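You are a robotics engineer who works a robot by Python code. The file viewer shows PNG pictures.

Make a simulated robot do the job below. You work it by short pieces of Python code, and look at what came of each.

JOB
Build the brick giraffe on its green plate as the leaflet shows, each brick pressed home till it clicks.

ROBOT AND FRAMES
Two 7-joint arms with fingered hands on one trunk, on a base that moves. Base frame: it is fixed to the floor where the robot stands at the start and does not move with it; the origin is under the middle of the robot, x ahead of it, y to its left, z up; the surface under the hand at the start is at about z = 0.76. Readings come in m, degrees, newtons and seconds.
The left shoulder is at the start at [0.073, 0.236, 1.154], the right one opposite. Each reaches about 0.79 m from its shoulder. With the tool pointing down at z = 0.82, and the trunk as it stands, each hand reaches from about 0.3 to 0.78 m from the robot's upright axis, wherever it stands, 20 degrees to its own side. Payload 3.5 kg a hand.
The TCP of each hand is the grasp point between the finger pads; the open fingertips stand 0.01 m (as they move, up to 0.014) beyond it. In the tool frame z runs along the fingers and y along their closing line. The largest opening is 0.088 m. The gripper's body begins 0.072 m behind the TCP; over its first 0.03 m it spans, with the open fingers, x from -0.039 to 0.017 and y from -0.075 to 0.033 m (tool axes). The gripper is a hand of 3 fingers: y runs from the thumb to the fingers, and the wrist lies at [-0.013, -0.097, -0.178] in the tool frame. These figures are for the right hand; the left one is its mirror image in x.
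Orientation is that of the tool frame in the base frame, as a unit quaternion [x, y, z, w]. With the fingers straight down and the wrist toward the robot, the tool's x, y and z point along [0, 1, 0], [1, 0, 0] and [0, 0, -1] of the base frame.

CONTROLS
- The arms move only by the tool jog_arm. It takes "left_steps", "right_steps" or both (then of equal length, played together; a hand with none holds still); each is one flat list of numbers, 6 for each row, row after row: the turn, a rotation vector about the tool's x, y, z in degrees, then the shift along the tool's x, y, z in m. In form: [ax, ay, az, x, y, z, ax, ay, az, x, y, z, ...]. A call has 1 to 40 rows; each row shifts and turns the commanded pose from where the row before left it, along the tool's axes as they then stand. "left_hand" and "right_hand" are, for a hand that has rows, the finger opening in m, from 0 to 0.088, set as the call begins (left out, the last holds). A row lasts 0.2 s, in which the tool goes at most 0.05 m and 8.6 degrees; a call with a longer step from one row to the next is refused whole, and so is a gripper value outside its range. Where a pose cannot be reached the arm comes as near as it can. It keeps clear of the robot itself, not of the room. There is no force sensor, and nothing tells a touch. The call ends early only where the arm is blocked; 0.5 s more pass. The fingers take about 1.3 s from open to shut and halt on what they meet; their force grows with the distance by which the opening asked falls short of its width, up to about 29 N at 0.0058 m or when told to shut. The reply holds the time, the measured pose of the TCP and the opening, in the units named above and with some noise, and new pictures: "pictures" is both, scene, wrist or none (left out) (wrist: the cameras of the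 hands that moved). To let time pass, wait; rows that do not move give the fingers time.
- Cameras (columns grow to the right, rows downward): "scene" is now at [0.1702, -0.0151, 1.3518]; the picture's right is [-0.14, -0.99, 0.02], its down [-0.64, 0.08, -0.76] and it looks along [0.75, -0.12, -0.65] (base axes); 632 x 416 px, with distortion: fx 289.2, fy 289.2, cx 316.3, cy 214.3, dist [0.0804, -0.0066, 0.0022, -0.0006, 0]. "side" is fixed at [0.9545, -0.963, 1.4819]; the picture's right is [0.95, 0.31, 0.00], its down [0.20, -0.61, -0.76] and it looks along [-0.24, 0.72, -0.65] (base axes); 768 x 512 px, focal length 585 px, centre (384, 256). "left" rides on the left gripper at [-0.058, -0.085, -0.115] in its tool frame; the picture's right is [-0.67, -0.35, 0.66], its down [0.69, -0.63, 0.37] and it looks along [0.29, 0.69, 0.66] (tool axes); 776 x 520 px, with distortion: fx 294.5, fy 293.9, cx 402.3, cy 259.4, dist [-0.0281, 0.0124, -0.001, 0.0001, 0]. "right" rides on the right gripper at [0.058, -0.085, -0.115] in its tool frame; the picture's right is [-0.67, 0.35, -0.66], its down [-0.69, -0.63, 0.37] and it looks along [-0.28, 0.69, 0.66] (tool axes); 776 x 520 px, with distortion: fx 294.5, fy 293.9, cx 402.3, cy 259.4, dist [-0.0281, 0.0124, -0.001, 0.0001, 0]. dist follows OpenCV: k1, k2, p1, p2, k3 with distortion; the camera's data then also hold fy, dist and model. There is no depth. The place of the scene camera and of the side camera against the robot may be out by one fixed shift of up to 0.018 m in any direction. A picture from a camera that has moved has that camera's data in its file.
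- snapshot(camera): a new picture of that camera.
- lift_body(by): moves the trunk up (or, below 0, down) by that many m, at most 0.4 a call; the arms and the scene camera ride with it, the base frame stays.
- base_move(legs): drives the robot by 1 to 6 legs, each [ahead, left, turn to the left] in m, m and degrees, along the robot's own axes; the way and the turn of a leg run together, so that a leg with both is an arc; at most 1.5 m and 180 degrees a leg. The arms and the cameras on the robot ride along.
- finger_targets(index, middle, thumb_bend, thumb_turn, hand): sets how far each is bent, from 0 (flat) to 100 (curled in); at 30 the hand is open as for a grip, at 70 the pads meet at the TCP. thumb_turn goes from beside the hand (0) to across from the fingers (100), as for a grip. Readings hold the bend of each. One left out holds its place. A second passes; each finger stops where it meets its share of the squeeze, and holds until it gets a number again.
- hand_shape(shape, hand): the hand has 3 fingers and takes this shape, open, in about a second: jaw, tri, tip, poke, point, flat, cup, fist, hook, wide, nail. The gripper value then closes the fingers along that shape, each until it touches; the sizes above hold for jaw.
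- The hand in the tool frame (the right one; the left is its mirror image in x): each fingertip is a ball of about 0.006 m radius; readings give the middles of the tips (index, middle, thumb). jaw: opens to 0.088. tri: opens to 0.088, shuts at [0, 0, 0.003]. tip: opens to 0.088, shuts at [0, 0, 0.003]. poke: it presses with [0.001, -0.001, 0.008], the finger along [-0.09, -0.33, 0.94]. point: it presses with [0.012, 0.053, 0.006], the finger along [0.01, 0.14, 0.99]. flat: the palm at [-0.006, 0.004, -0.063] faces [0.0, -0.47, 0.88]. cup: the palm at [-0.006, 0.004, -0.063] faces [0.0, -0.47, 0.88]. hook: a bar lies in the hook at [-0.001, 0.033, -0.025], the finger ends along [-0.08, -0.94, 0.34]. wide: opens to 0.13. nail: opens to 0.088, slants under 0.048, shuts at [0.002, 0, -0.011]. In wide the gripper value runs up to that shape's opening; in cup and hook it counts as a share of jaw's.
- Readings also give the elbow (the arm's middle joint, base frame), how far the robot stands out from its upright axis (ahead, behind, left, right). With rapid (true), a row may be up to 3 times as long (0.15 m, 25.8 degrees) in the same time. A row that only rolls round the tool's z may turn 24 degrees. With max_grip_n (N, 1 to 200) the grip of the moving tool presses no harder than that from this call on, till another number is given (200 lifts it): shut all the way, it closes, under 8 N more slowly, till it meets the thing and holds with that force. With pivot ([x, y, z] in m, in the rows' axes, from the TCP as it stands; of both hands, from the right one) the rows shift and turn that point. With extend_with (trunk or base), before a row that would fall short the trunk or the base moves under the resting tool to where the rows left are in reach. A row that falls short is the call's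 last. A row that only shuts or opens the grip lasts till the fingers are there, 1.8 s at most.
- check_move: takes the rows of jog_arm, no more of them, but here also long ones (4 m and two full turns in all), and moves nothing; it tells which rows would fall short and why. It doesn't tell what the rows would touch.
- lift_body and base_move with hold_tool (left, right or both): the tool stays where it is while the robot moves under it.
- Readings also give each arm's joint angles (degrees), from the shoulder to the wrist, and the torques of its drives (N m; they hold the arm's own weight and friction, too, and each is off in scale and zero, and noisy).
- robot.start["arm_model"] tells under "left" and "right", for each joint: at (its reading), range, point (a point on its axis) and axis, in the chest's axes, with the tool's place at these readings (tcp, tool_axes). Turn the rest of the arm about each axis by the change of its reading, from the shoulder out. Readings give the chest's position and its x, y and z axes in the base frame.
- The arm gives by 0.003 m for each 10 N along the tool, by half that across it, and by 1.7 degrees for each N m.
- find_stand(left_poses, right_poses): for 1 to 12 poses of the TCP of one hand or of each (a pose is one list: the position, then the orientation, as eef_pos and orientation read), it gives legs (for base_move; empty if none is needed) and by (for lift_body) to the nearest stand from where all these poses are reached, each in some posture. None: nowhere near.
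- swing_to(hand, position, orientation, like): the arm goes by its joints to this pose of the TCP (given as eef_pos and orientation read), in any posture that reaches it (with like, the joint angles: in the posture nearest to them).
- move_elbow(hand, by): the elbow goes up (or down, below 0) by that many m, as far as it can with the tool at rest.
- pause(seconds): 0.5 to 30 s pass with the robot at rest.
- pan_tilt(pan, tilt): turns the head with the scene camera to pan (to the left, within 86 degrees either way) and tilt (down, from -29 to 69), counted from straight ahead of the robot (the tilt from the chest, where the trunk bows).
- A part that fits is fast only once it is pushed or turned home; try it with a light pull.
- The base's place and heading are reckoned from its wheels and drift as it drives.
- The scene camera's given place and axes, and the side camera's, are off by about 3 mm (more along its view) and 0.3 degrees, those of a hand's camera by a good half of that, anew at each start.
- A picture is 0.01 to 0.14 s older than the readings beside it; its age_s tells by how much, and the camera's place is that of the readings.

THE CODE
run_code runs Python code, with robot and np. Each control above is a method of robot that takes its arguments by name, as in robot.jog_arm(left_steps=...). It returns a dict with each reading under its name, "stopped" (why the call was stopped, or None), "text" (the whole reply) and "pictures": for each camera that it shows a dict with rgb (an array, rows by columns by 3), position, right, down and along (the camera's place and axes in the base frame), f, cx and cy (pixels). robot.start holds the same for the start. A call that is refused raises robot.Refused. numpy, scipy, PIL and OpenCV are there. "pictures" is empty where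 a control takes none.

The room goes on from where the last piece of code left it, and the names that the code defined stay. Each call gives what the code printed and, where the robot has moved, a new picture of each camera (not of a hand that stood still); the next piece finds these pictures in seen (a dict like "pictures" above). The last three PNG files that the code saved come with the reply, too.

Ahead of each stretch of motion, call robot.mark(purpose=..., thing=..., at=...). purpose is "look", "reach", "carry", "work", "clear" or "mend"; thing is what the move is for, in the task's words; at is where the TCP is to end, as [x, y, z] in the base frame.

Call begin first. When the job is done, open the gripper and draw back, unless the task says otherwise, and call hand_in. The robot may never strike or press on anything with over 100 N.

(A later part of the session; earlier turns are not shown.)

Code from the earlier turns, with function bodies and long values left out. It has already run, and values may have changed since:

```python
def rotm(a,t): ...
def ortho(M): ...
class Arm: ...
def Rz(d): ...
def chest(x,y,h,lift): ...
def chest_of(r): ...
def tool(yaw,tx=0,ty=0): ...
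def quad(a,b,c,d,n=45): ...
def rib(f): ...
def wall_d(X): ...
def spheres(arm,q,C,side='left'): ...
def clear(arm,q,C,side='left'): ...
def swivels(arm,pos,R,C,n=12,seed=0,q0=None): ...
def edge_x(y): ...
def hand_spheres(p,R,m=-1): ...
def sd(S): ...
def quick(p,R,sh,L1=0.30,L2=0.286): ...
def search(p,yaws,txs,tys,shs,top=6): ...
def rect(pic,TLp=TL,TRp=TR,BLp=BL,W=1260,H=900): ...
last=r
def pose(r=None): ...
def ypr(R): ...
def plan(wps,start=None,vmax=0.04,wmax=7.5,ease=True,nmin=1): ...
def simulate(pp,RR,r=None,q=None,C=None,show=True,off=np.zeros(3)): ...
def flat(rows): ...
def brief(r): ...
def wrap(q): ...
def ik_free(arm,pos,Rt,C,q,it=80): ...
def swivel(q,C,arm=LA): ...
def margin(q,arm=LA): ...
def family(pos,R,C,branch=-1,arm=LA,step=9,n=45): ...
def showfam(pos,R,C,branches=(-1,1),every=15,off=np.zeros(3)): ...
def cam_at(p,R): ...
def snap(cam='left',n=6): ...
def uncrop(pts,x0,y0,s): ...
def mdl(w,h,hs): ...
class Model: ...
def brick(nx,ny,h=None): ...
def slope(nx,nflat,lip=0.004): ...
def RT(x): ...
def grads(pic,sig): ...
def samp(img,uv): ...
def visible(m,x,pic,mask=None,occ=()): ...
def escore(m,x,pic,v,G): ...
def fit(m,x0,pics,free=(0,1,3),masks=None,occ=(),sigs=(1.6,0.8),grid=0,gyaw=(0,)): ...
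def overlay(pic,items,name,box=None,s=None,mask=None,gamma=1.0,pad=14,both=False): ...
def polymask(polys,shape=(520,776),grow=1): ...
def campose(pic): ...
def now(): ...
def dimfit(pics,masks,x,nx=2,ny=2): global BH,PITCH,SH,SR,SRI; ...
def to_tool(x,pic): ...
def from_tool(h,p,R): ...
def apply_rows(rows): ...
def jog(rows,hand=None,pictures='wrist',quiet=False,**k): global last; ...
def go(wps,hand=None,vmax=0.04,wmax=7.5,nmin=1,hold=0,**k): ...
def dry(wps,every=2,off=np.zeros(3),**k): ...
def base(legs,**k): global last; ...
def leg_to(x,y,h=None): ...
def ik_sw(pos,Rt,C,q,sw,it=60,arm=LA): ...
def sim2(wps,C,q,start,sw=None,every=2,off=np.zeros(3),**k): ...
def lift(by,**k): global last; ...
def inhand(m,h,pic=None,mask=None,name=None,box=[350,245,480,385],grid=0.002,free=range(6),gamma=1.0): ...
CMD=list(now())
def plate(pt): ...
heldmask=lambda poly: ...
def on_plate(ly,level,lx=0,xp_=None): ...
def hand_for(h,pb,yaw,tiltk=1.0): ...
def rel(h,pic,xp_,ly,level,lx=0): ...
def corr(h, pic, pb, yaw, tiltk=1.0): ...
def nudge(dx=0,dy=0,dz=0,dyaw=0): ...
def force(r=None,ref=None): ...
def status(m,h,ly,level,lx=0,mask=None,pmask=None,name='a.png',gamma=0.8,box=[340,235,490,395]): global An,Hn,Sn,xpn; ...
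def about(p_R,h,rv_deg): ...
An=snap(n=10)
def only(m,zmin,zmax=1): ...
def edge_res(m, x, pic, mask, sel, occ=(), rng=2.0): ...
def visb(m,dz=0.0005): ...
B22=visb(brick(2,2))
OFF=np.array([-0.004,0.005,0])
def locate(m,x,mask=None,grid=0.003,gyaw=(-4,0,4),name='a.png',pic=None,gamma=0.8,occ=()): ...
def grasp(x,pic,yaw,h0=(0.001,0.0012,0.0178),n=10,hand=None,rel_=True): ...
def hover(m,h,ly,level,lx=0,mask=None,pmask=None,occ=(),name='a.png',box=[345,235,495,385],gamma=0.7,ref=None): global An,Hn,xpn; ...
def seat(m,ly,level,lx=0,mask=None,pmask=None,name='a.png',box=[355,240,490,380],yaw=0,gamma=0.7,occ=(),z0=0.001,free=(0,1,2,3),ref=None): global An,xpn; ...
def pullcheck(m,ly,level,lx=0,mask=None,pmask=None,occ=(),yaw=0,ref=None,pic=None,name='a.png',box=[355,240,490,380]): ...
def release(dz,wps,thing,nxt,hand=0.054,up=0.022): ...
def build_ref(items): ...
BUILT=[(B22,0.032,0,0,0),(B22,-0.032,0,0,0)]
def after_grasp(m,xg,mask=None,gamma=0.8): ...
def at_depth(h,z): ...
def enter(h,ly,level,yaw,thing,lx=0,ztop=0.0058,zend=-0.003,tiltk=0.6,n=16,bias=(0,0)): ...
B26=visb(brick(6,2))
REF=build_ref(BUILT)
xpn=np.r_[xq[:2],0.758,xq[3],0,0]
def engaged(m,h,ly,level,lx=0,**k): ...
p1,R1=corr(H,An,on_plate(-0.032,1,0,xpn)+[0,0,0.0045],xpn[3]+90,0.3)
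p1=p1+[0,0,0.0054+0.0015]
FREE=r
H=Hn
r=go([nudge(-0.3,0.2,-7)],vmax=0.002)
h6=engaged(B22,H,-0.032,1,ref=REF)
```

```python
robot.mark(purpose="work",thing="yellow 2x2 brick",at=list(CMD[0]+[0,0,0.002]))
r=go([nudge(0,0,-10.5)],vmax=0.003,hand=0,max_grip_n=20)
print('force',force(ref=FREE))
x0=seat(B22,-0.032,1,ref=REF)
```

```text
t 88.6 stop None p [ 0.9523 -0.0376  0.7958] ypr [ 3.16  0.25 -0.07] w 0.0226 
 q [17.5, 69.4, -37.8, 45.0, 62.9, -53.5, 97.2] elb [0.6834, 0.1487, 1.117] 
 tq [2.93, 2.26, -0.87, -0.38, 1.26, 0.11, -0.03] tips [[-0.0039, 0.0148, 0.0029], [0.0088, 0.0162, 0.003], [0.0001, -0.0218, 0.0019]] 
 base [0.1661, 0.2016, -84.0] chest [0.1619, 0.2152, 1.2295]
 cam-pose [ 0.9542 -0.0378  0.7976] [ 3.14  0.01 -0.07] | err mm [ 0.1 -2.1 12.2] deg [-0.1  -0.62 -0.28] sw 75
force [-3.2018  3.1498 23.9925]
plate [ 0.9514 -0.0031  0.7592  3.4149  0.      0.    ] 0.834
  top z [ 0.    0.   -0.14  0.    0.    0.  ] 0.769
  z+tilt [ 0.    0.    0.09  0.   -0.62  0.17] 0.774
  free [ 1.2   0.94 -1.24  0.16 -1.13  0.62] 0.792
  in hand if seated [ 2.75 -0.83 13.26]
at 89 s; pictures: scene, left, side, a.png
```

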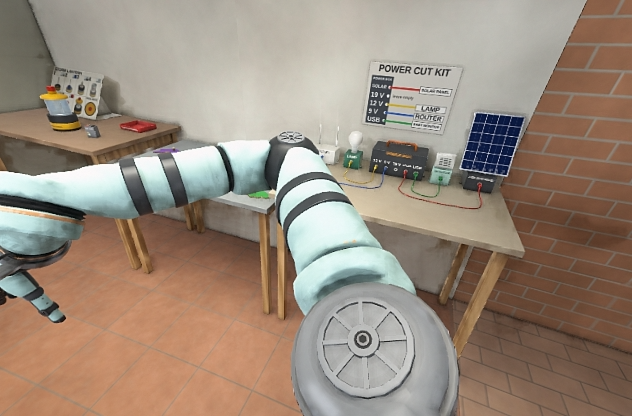

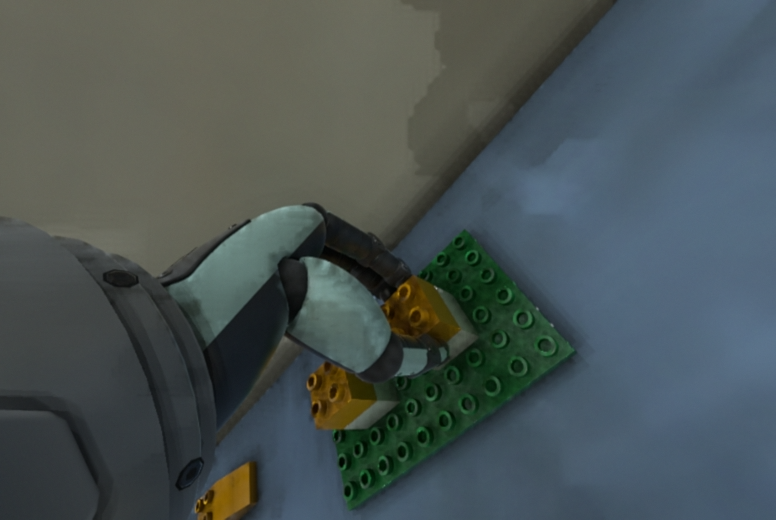

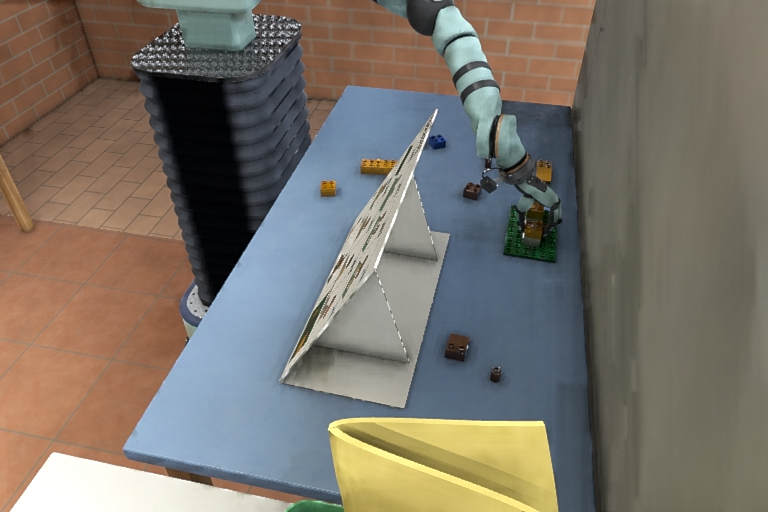

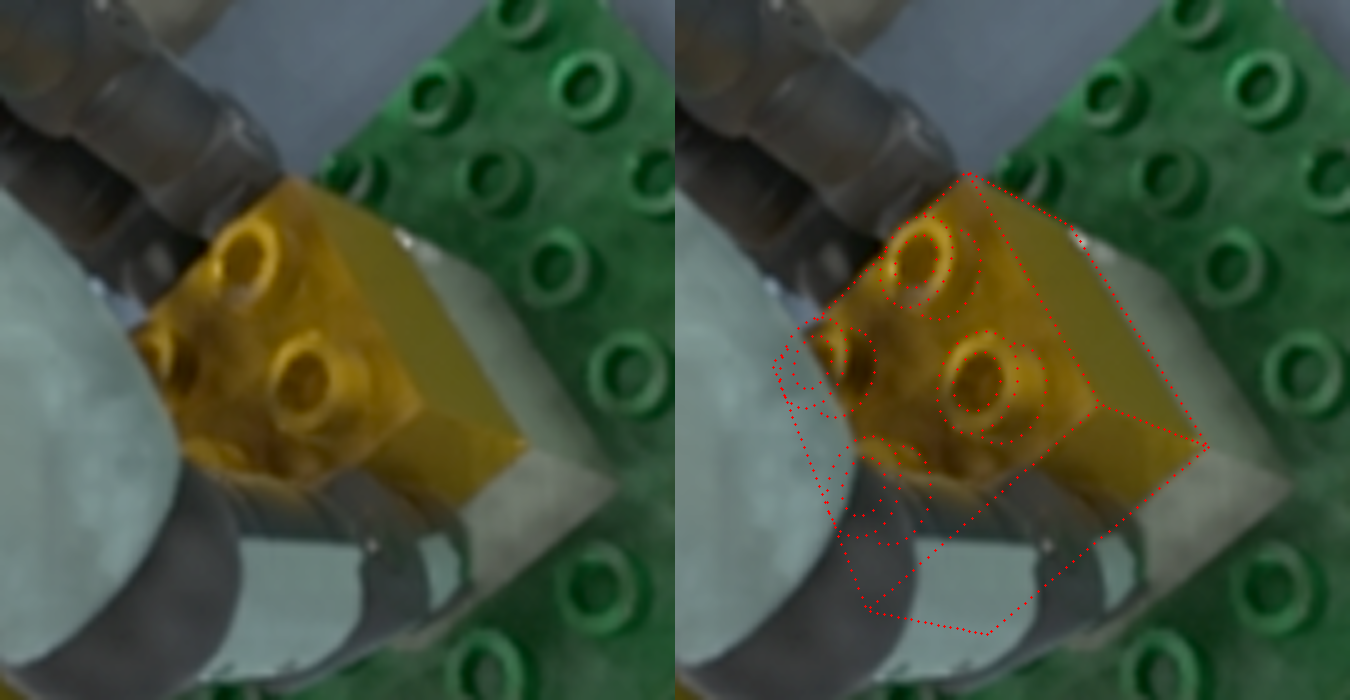

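```python
robot.mark(purpose="work",thing="yellow 2x2 brick",at=list(CMD[0]+[0,0,0.016]))
r=go([nudge(0,0,16,0.5)],vmax=0.008,hand=0,max_grip_n=16)
xq=pullcheck(B22,-0.032,1,ref=REF)
w=[([0.90,-0.005,0.838],tool(-5)),([0.76,0.08,0.83],tool(-42)),([0.64,0.118,0.818],tool(-70)),([0.598,0.124,0.805],tool(-75.8))]
qs=dry([(CMD[0]+[0,0,0.024],CMD[1])]+w,off=OFF)
showfam([0.598,0.124,0.775],tool(-75.8),chest_of(last),(-1,))
```

```text
t 89.7 stop None p [ 0.9528 -0.0383  0.8015] ypr [ 3.56  0.74 -0.22] w 0.0214 
 q [15.9, 71.4, -37.0, 48.7, 63.9, -55.3, 99.5] elb [0.685, 0.1545, 1.1236] 
 tq [6.57, 14.47, 2.78, -1.47, -0.33, 0.01, 0.2] tips [[-0.0039, 0.0148, 0.0029], [0.0089, 0.0164, 0.0047], [0.0001, -0.0233, 0.0016]] 
 base [0.166, 0.2016, -84.0] chest [0.1659, 0.2125, 1.2303]
 cam-pose [ 0.9538 -0.0383  0.8027] [ 3.64  0.52 -0.2 ] | err mm [-0.4 -2.6  1.3] deg [-0.26 -0.13 -0.28] sw 74
plate rose mm 2.7 [ 0.9498 -0.0045  0.7618  4.66    0.2141 -1.0401] 0.838
  top z [0.  0.  0.2 0.  0.  0. ] 0.835
  z+tilt [ 0.    0.    0.42  0.   -0.63 -0.15] 0.845
[ 0.954 -0.036  0.801] [ 17.  71. -37.  47.  64. -55.  99.] e0.0000 elb [0.69 0.15 1.12] clr [0.061 0.036]
[ 0.929 -0.022  0.835] [  6.  82. -35.  68.  64. -56. 108.] e0.0000 elb [0.71 0.2  1.17] clr [0.053 0.06 ]
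[0.869 0.014 0.837] [-12.  93. -33.  90.  50. -47. 122.] e0.0000 elb [0.71 0.23 1.23] clr [0.042 0.117]
[0.818 0.049 0.835] [-28.  99. -29. 103.  24. -39. 138.] e0.0000 elb [0.71 0.24 1.26] clr [0.078 0.169]
[0.765 0.078 0.83 ] [-43. 102. -24. 112.  -2. -39. 152.] e0.0000 elb [0.7  0.25 1.28] clr [0.126 0.224]
[0.707 0.1   0.826] [-51. 101. -22. 119. -20. -43. 156.] e0.0000 elb [0.7  0.26 1.28] clr [0.132 0.264]
[0.645 0.117 0.819] [-51.  96. -26. 125. -31. -45. 148.] e0.0000 elb [0.7  0.28 1.26] clr [0.135 0.264]
[0.598 0.124 0.805] [-46.  90. -32. 128. -32. -46. 136.] e0.0000 elb [0.69 0.3  1.24] clr [0.144 0.266]
14 ['every row is in reach', 'left fingertips at the last pose, as now bent (base frame): [[0.597, 0.107, 0.802], [0.61, 0.109, 0.801], [0.593, 0.145, 0.802]]']
 branch -1 58
   sw -162 [  25.  -22.  117.  123.   72. -126.  -51.] m  1 [0.32 0.11 0.95] [0.137 0.384]
   sw -147 [  39.  -13.  134.  123.   68. -136.  -59.] m 10 [0.36 0.05 0.97] [0.137 0.384]
   sw  -19 [  38.   87. -133.  123.  -32.  -73.  170.] m  2 [0.71 0.16 1.21] [0.137 0.263]
   sw   -3 [  6.  92. -94. 124. -35. -61. 156.] m 16 [0.71 0.22 1.21] [0.137 0.256]
   sw   12 [-27.  89. -54. 123. -35. -50. 143.] m 21 [0.7  0.28 1.21] [0.137 0.259]
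   sw   30 [-47.  78. -26. 122. -31. -37. 121.] m 19 [0.68 0.35 1.2 ] [0.137 0.277]
   sw   46 [-54.  66. -13. 121. -19. -28.  95.] m 12 [0.64 0.39 1.17] [0.137 0.306]
   sw   61 [-56.  53.  -4. 121.   4. -25.  61.] m 10 [0.6  0.43 1.15] [0.137 0.345]
   sw   79 [-56.  38.   6. 121.  35. -29.  21.] m 10 [0.54 0.46 1.11] [0.137 0.384]
   sw   97 [-53.  23.  15. 122.  53. -40.  -2.] m 13 [0.47 0.46 1.07] [0.137 0.384]
   sw  113 [-49.   9.  24. 122.  62. -53. -16.] m 17 [0.42 0.44 1.03] [0.137 0.384]
   sw  131 [-41.  -5.  36. 122.  67. -68. -25.] m 18 [0.36 0.4  1.  ] [0.137 0.384]
   sw  148 [-30. -16.  50. 123.  70. -82. -32.] m  7 [0.32 0.34 0.97] [0.137 0.384]
   sw  159 [-20. -22.  62. 123.  71. -92. -36.] m  1 [0.31 0.29 0.96] [0.137 0.384]
at 90 s; pictures: scene, right, left, side, a.png
```

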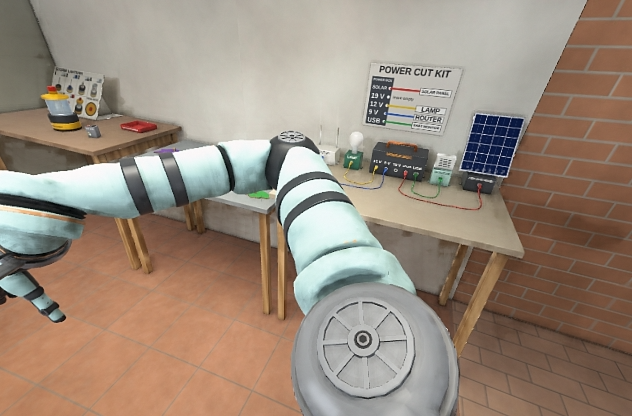

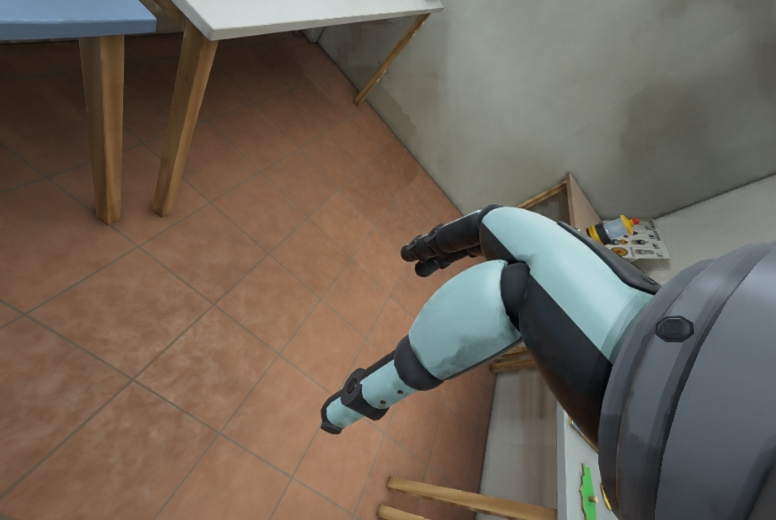

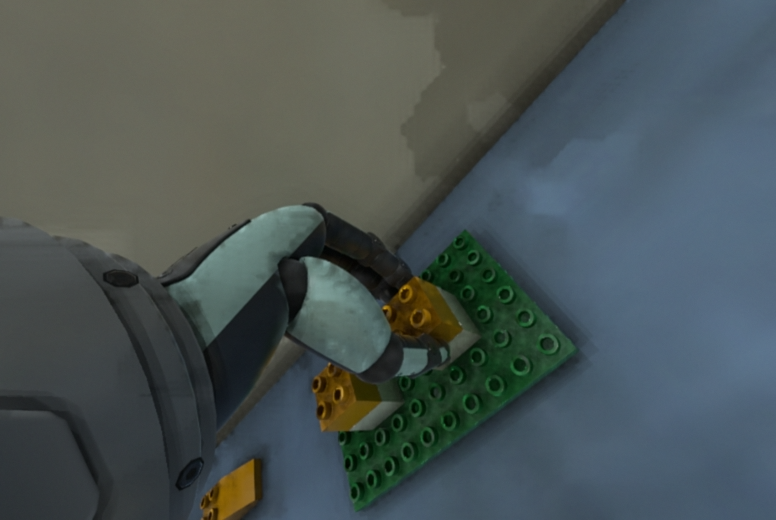

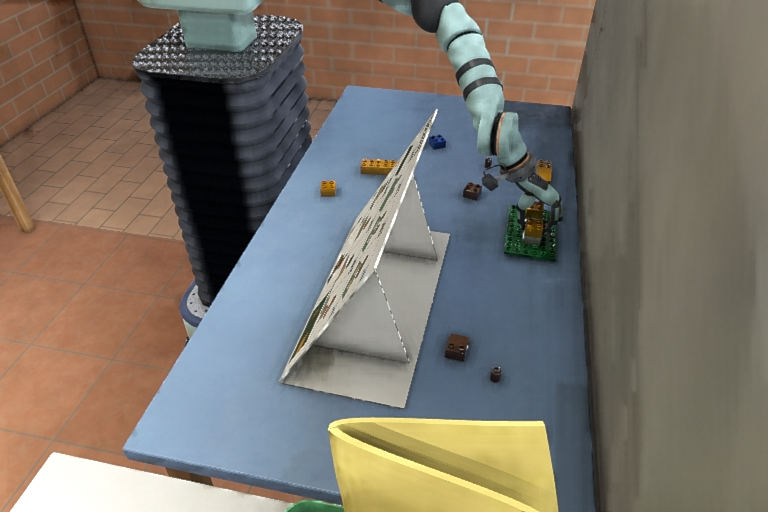

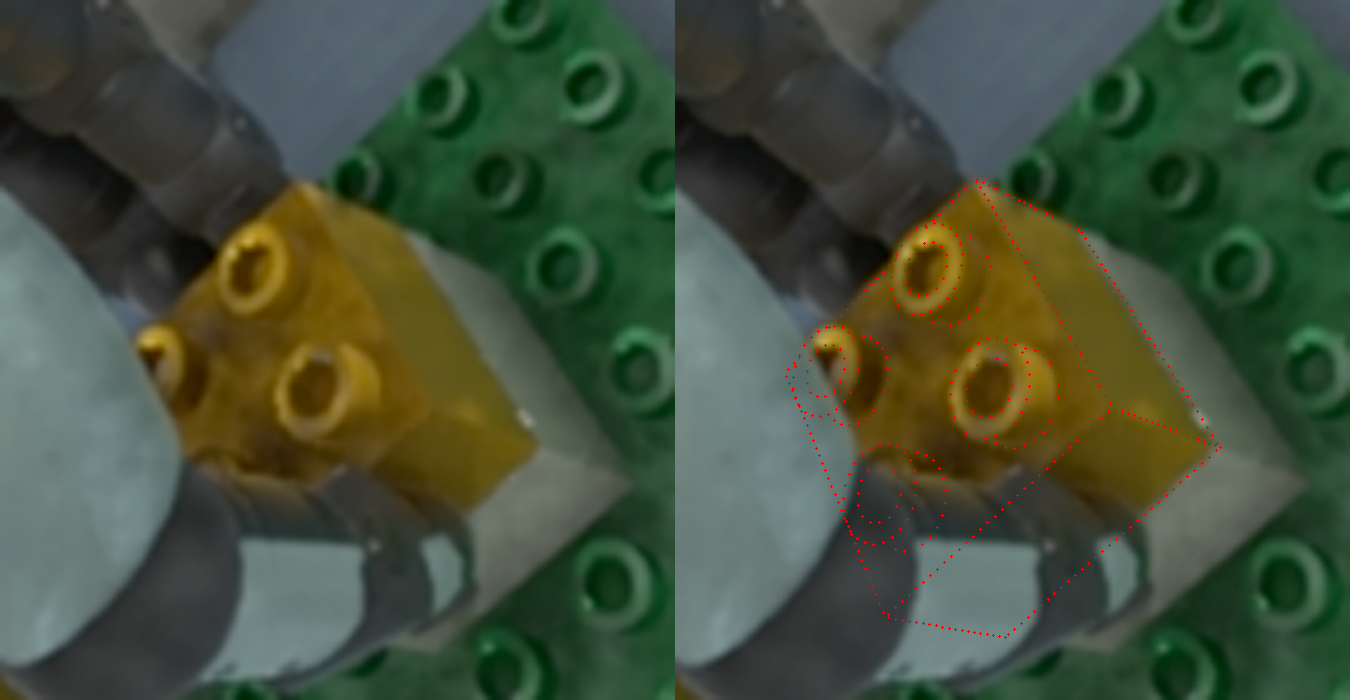

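```python
BUILT.append((B22,-0.032,1,0,0));REF=build_ref(BUILT)
xpn=np.r_[xq[:2],0.758,xq[3],0,0]
r=release(2.7,w,"yellow 2x2 brick","yellow 2x6 brick",up=0.026)
xa,xb_,Ap=locate(B26,[0.598,0.125,0.758,14.2],grid=0.005,gyaw=(-2,0,2))
```

```text
cam-pose [ 0.9545 -0.0361  0.7999] [ 3.69  0.66 -0.21] | err mm [ 0.3 -0.4  1.2] deg [-0.28  0.01 -0.23] sw 75
t 95.6 stop None p [0.5984 0.122  0.804 ] ypr [-75.86  -0.23  -0.03] w 0.0529 
 q [-44.5, 90.7, -34.3, 127.9, -33.1, -46.7, 137.7] elb [0.6948, 0.3039, 1.238] 
 tq [-1.0, 5.79, 0.51, 0.4, -0.23, -0.05, 0.22] tips [[-0.0051, 0.0326, 0.0024], [0.0092, 0.0323, 0.0039], [0.0003, -0.0328, 0.0034]] 
 base [0.166, 0.2016, -84.0] chest [0.1653, 0.2128, 1.2296]
 cam-pose [0.5985 0.1221 0.8051] [-75.81  -0.41   0.02] | err mm [ 0.5 -1.9  0.1] deg [-0.39 -0.13 -0.01] sw 17
z fixed [ 0.5956  0.123   0.758  13.7564] 0.936
z free  [ 0.596   0.1225  0.757  13.7462] 0.974
at 96 s; pictures: scene, left, side, a.png
```

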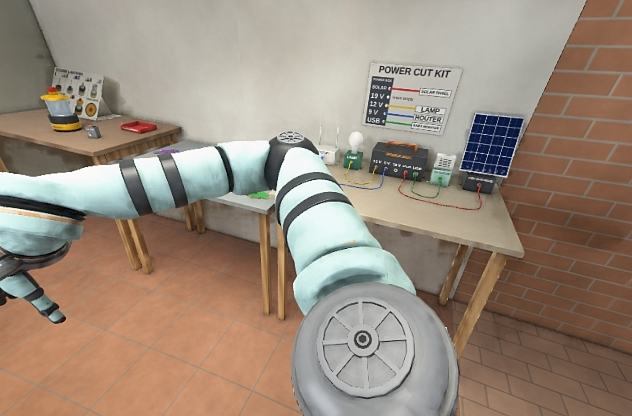

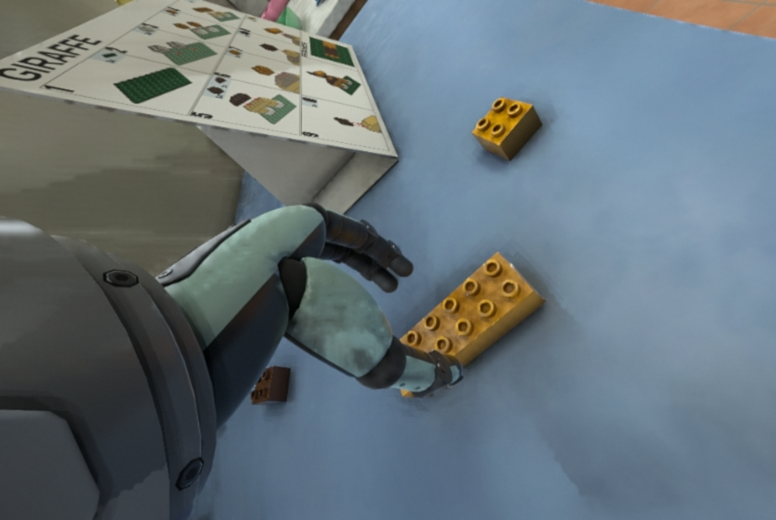

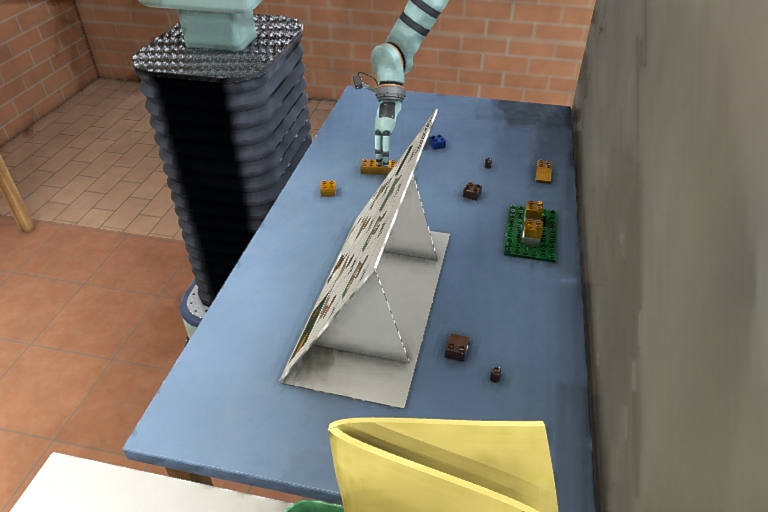

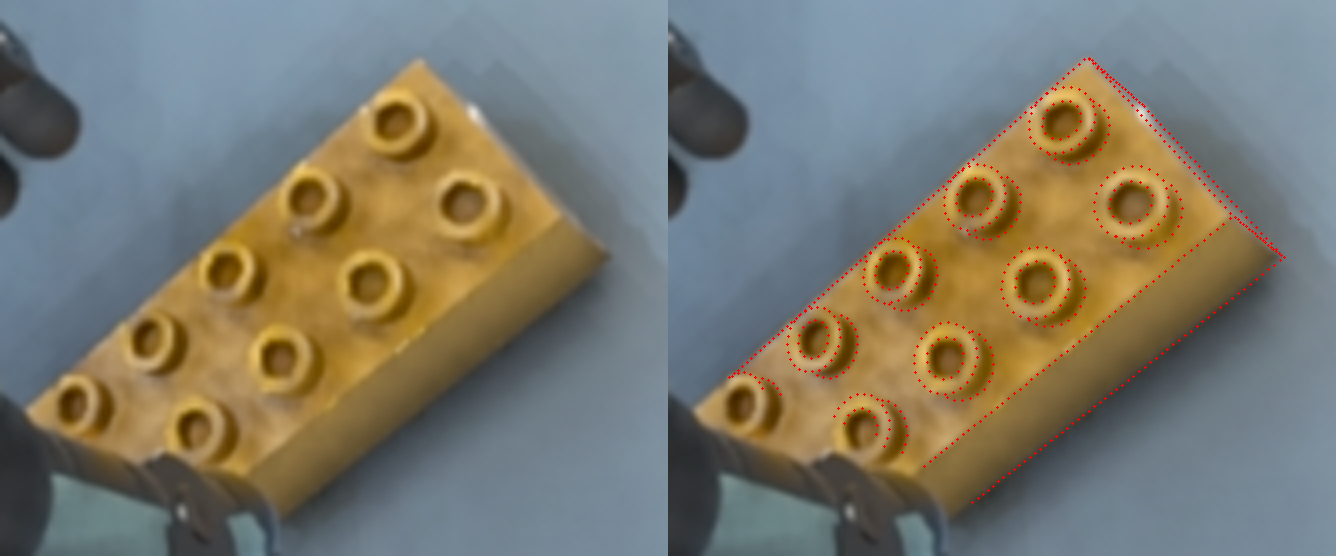

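```python
xg=xa*0.6+xb_*0.4
robot.mark(purpose="reach",thing="yellow 2x6 brick",at=list(xg[:3]+[0,0,0.016]))
r=grasp(xg,Ap,xg[3]-90,h0=(0.001,0.0005,0.0165),n=14)
ha,hb,Ag=after_grasp(B26,xg)
xp=xpn.copy()
pt_,Rt_=hand_for(ha,on_plate(0,2)+[0,0,0.009],xp[3]+90,0);print(pt_,ypr(Rt_))
w=[([0.60,0.124,0.805],tool(-75)),([0.68,0.11,0.84],tool(-60)),([0.80,0.07,0.855],tool(-30)),([0.915,0.012,0.855],tool(0)),(pt_+[-0.003,0.001,0.013],Rt_),(pt_,Rt_)]
qs=dry(w,off=OFF,every=2)
```

```text
cam-pose [0.5965 0.1231 0.7744] [-76.44  -0.21   0.04] | err mm [ 2.1 -0.9  0.4] deg [-0.19 -0.08 -0.19] sw 21
t 98.0 stop None p [0.5941 0.123  0.7743] ypr [-76.22  -0.11  -0.01] w 0.0277 
 q [-39.8, 84.4, -38.0, 123.0, -34.4, -43.9, 133.2] elb [0.6901, 0.3098, 1.2039] 
 tq [-0.55, 6.43, 0.6, 0.42, -0.16, -0.07, 0.18] tips [[-0.005, 0.0183, 0.0031], [0.0088, 0.0191, 0.0028], [-0.0004, -0.0204, 0.0026]] 
 base [0.166, 0.2016, -84.0] chest [0.1658, 0.2127, 1.2283]
 cam-pose [0.5963 0.1233 0.7746] [-76.42  -0.19   0.03] | err mm [ 1.9 -0.7  0.6] deg [-0.18 -0.07 -0.18] sw 21
z fixed [ 0.5964  0.1226  0.7576 13.9592] 0.920
z free  [ 0.5962  0.1228  0.758  13.9368] 0.948
zfix [-0.08  0.68 16.99] zfree [-0.18  0.39 16.6 ] finger y 1.60
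[ 0.9492 -0.0045  0.8284] [4.2772 0.     0.    ]
[0.594 0.124 0.774] [-39.  84. -38. 123. -34. -44. 132.] e0.0000 elb [0.69 0.31 1.2 ] clr [0.143 0.269]
[0.619 0.122 0.821] [-49.  96. -29. 129. -29. -50. 145.] e0.0000 elb [0.7  0.28 1.26] clr [0.14  0.264]
[0.69  0.108 0.842] [-57. 108. -21. 124. -25. -49. 166.] e0.0000 elb [0.7  0.24 1.3 ] clr [0.133 0.268]
[0.749 0.09  0.852] [-43. 112. -31. 118. -12. -44. 169.] e0.0082 elb [0.7  0.21 1.31] clr [0.135 0.241]
[0.804 0.068 0.855] [-39. 109. -26. 109.  12. -38. 157.] e0.0000 elb [0.7  0.22 1.3 ] clr [0.103 0.18 ]
[0.859 0.042 0.855] [-25. 100. -26.  97.  44. -42. 131.] e0.0000 elb [0.71 0.24 1.26] clr [0.056 0.125]
[0.915 0.012 0.855] [ -7.  90. -30.  80.  64. -56. 117.] e0.0000 elb [0.71 0.22 1.21] clr [0.065 0.07 ]
[ 0.949 -0.004  0.828] [  5.  79. -31.  62.  65. -58. 107.] e0.0000 elb [0.7  0.2  1.15] clr [0.073 0.038]
14 ['every row is in reach', 'left fingertips at the last pose, as now bent (base frame): [[0.967, -0.01, 0.825], [0.967, 0.004, 0.825], [0.927, -0.008, 0.826]]']
at 98 s; pictures: scene, left, side, a.png
```

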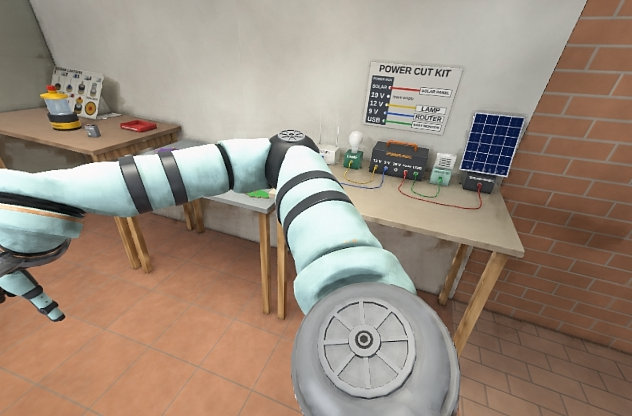

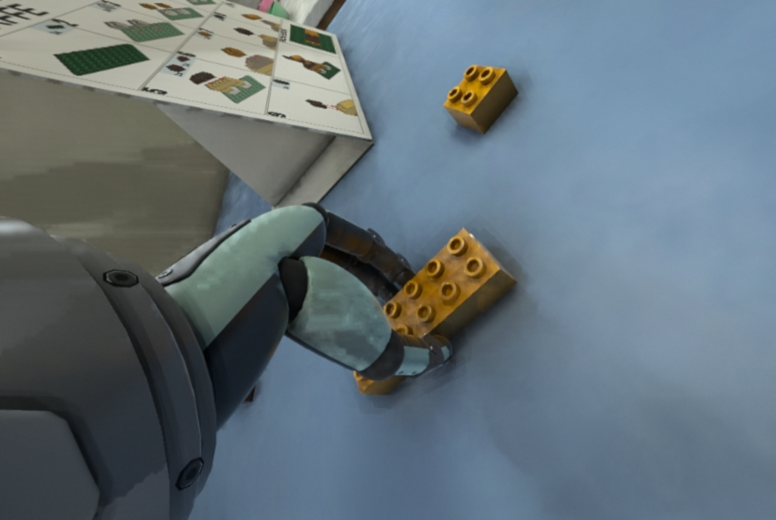

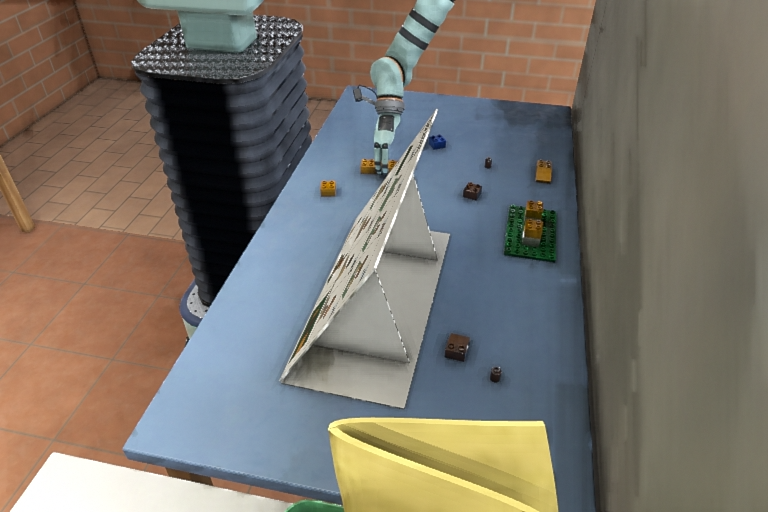

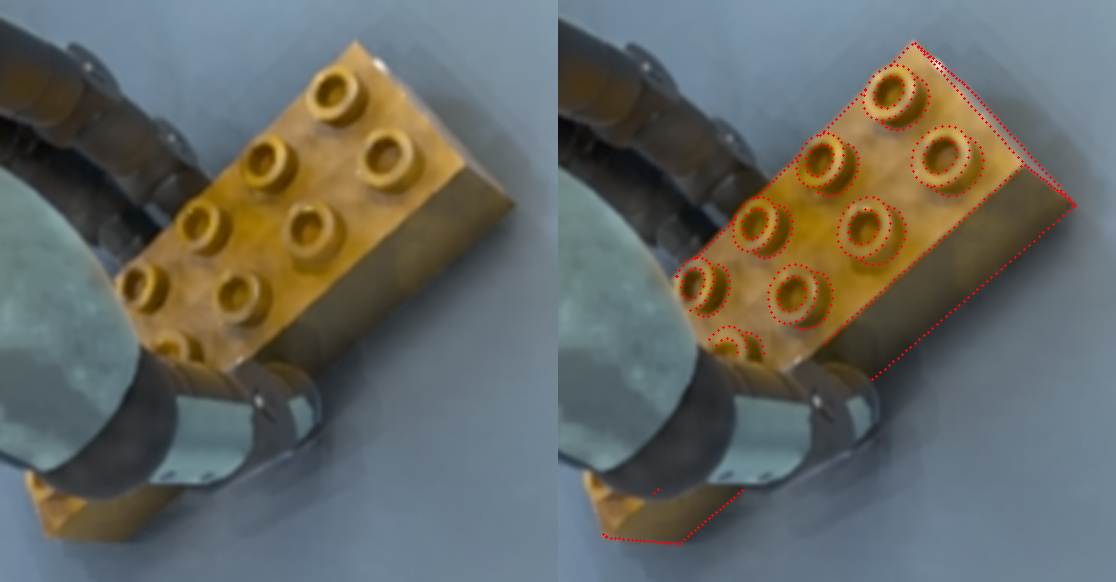

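```python
H=at_depth(ha,0.0167)
robot.mark(purpose="carry",thing="yellow 2x6 brick",at=list(pt_))
r=go(w);FREE=r
BOX6=[335,205,545,415]
h6=hover(B26,H,0,2,ref=REF,box=BOX6)
```

```text
t 101.3 stop None p [ 0.9485 -0.0061  0.8273] ypr [ 4.13  0.26 -0.4 ] w 0.0247 
 q [3.5, 78.8, -29.1, 62.5, 64.4, -58.2, 106.2] elb [0.6999, 0.2002, 1.1586] 
 tq [5.24, 13.27, 3.06, -1.65, -0.22, 0.1, 0.18] tips [[-0.0038, 0.0177, 0.0034], [0.0096, 0.018, 0.0028], [-0.0004, -0.0204, 0.0026]] 
 base [0.1661, 0.2016, -84.0] chest [0.1656, 0.2119, 1.2287]
 cam-pose [ 0.9492 -0.0048  0.829 ] [ 4.24  0.07 -0.35] | err mm [ 0.1 -0.3  0.6] deg [-0.36  0.04 -0.04] sw 70
plate [ 0.9494 -0.0018  0.7587  4.9937] 0.880
inhand [ 0.71  1.22 16.29] rot [-0.73  0.63  0.9 ] score 0.862
offset mm (plate axes) [ 0.8  -2.37  9.66] yaw/tilt [89.98 -0.28  0.97]
depth from grasp: inhand [ 0.9   1.49 16.7 ] offset mm (plate axes) [ 1.07 -2.2   9.25] yaw/tilt [89.98 -0.28  0.97]
finger mid + 2.45: 1.17
at 101 s; pictures: scene, left, side, a.png
```

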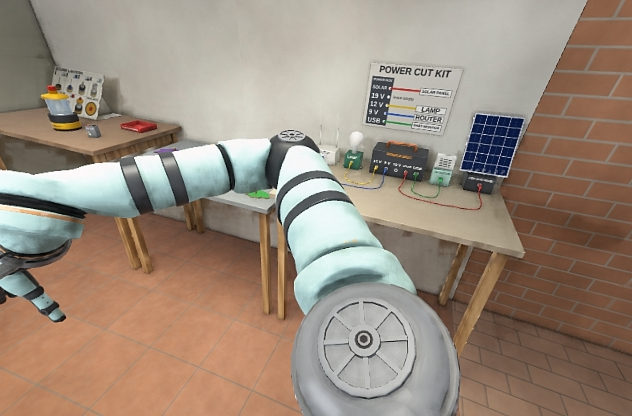

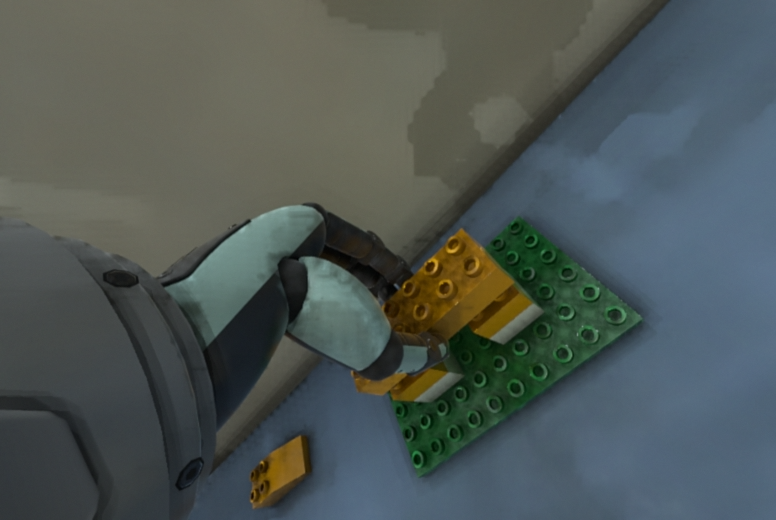

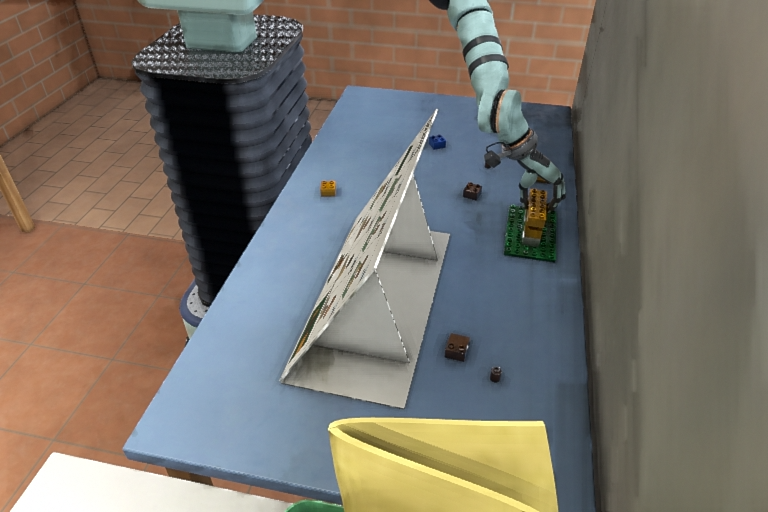

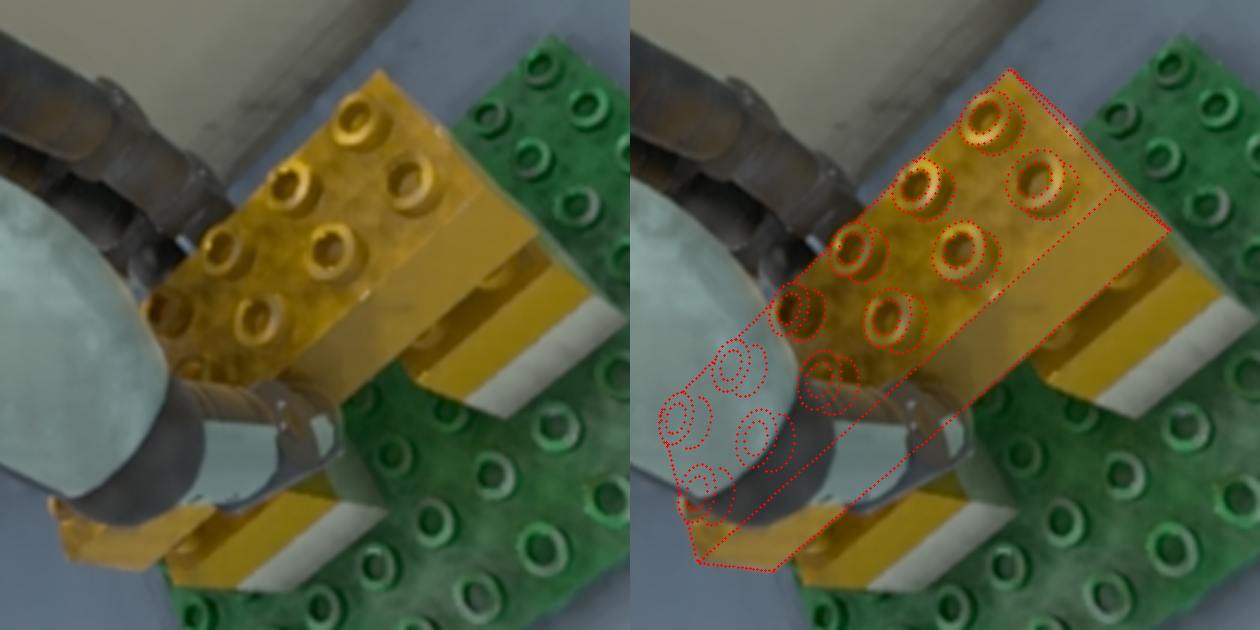

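```python
H=h6
def approach(h,ly,level,yaw,thing,lx=0,z=0.0056,tiltk=0.6):
    global FREE
    p1,R1=corr(h,An,on_plate(ly,level,lx,xpn)+[0,0,z],xpn[3]+yaw,tiltk);print('corr mm',(p1-CMD[0])*1e3,ypr(R1))
    robot.mark(purpose="carry",thing=thing,at=list(p1))
    FREE=go([(p1,R1)],vmax=0.003);return FREE
r=approach(H,0,2,90,"yellow 2x6 brick",tiltk=0.9)
h6=hover(B26,H,0,2,ref=REF,box=BOX6)
```

```text
corr mm [-1.2545  2.3345 -4.0757] [ 4.3003 -0.887  -0.2022]
t 102.8 stop None p [ 0.9477 -0.0033  0.8258] ypr [ 4.21 -1.04 -0.28] w 0.0247 
 q [2.9, 78.6, -29.4, 63.6, 61.9, -58.3, 108.8] elb [0.7017, 0.2015, 1.1544] 
 tq [5.37, 14.04, 3.45, -1.61, -0.21, -0.03, 0.16] tips [[-0.0038, 0.0177, 0.0034], [0.0096, 0.018, 0.0028], [-0.0004, -0.0204, 0.0026]] 
 base [0.1661, 0.2016, -84.0] chest [0.1658, 0.2117, 1.2286]
 cam-pose [ 0.9473 -0.0026  0.8256] [ 4.18 -0.98 -0.2 ] | err mm [-0.6 -0.4  1.3] deg [ 0.01 -0.09 -0.12] sw 69
plate [ 0.9489 -0.0019  0.7589  4.8897] 0.886
inhand [ 1.09  1.18 16.35] rot [-0.37  0.85  1.22] score 0.840
offset mm (plate axes) [-0.16  0.47  5.99] yaw/tilt [89.68 -0.64  0.24]
depth from grasp: inhand [ 1.07  1.14 16.29] offset mm (plate axes) [-0.2   0.44  6.05] yaw/tilt [89.68 -0.64  0.24]
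finger mid + 2.45: 1.17
at 103 s; pictures: scene, left, side, a.png
```

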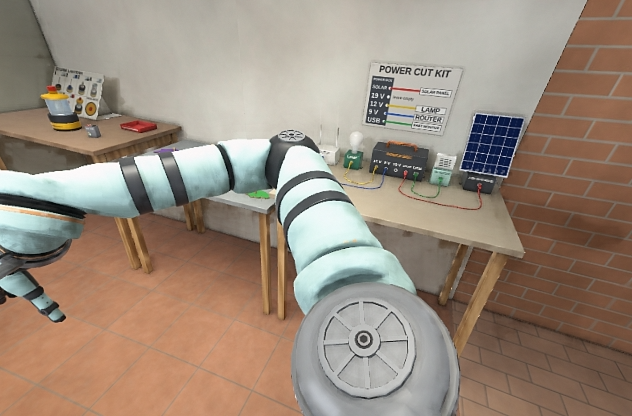

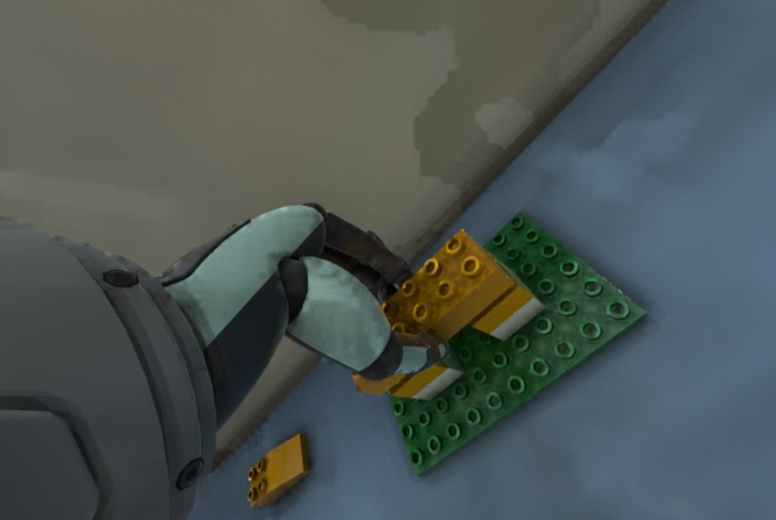

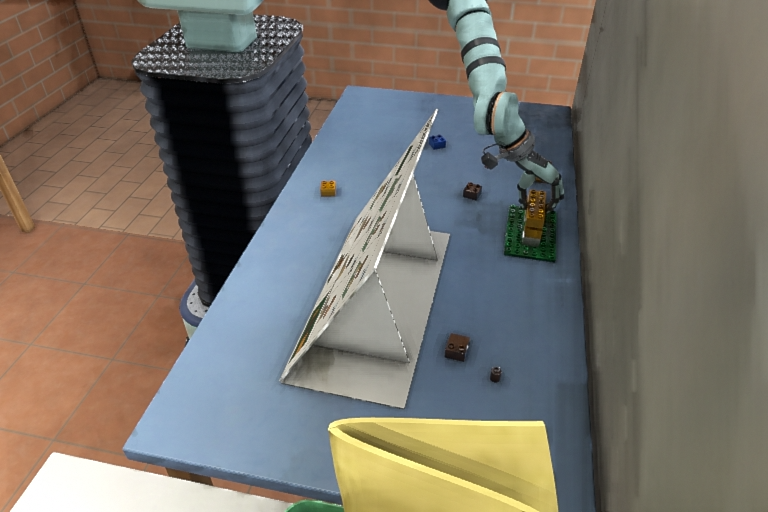

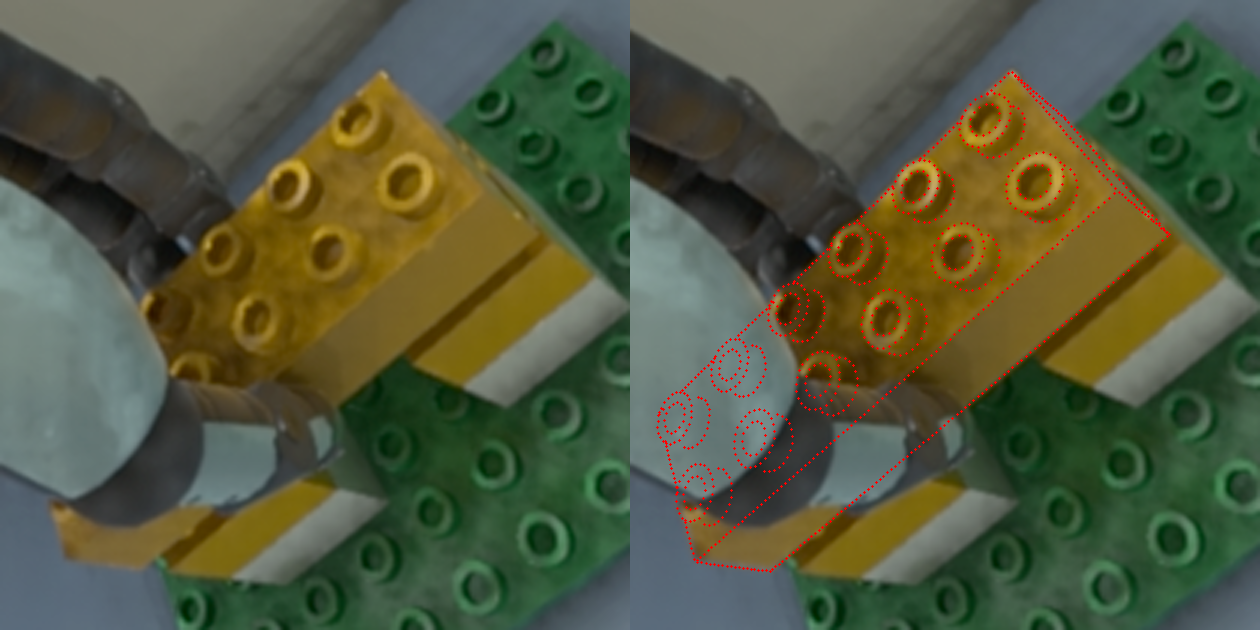

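```python
H=h6
robot.mark(purpose="work",thing="yellow 2x6 brick",at=list(CMD[0]-[0,0,0.004]))
r=go([nudge(0,-0.35,-1,0.2),nudge(0,-0.35,-10,0.2)],vmax=0.002);print('force',force(ref=FREE))
h6=engaged(B26,H,0,2,ref=REF,box=BOX6)
```

```text
t 104.3 stop None p [ 0.948  -0.0048  0.8198] ypr [ 4.3  -1.28 -0.37] w 0.025 
 q [3.8, 77.3, -29.7, 61.9, 60.9, -57.9, 108.3] elb [0.7014, 0.1991, 1.1478] 
 tq [3.95, 9.41, 1.46, -0.82, 0.63, 0.14, 0.03] tips [[-0.0039, 0.0167, 0.0034], [0.0096, 0.018, 0.0028], [0.0011, -0.0212, 0.0018]] 
 base [0.166, 0.2016, -84.0] chest [0.1638, 0.2137, 1.2282]
 cam-pose [ 0.9475 -0.0029  0.8202] [ 4.2  -1.34 -0.34] | err mm [-0.4 -0.4  5.9] deg [-0.1  -0.47 -0.31] sw 70
force [0.0083 0.932  8.8016]
plate [ 0.9488 -0.002   0.7575  4.731 ] 0.884
inhand [ 0.8   1.12 15.38] rot [-0.16 -0.32  0.4 ] score 0.835
offset mm (plate axes) [ 0.11 -0.09  2.97] yaw/tilt [89.61  0.66 -0.95]
depth from grasp: inhand [ 1.24  1.76 16.35] offset mm (plate axes) [0.78 0.34 2.02] yaw/tilt [89.61  0.66 -0.95]
finger mid + 2.45: 0.52
  if z=4.5: xy [-0.96 -0.78] in hand [ 0.09  0.09 13.84]
  if z=3.5: xy [-0.26 -0.33] in hand [ 0.56  0.76 14.85]
  if z=2.5: xy [0.44 0.12] in hand [ 1.02  1.44 15.86]
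at 104 s; pictures: scene, left, side, a.png
```

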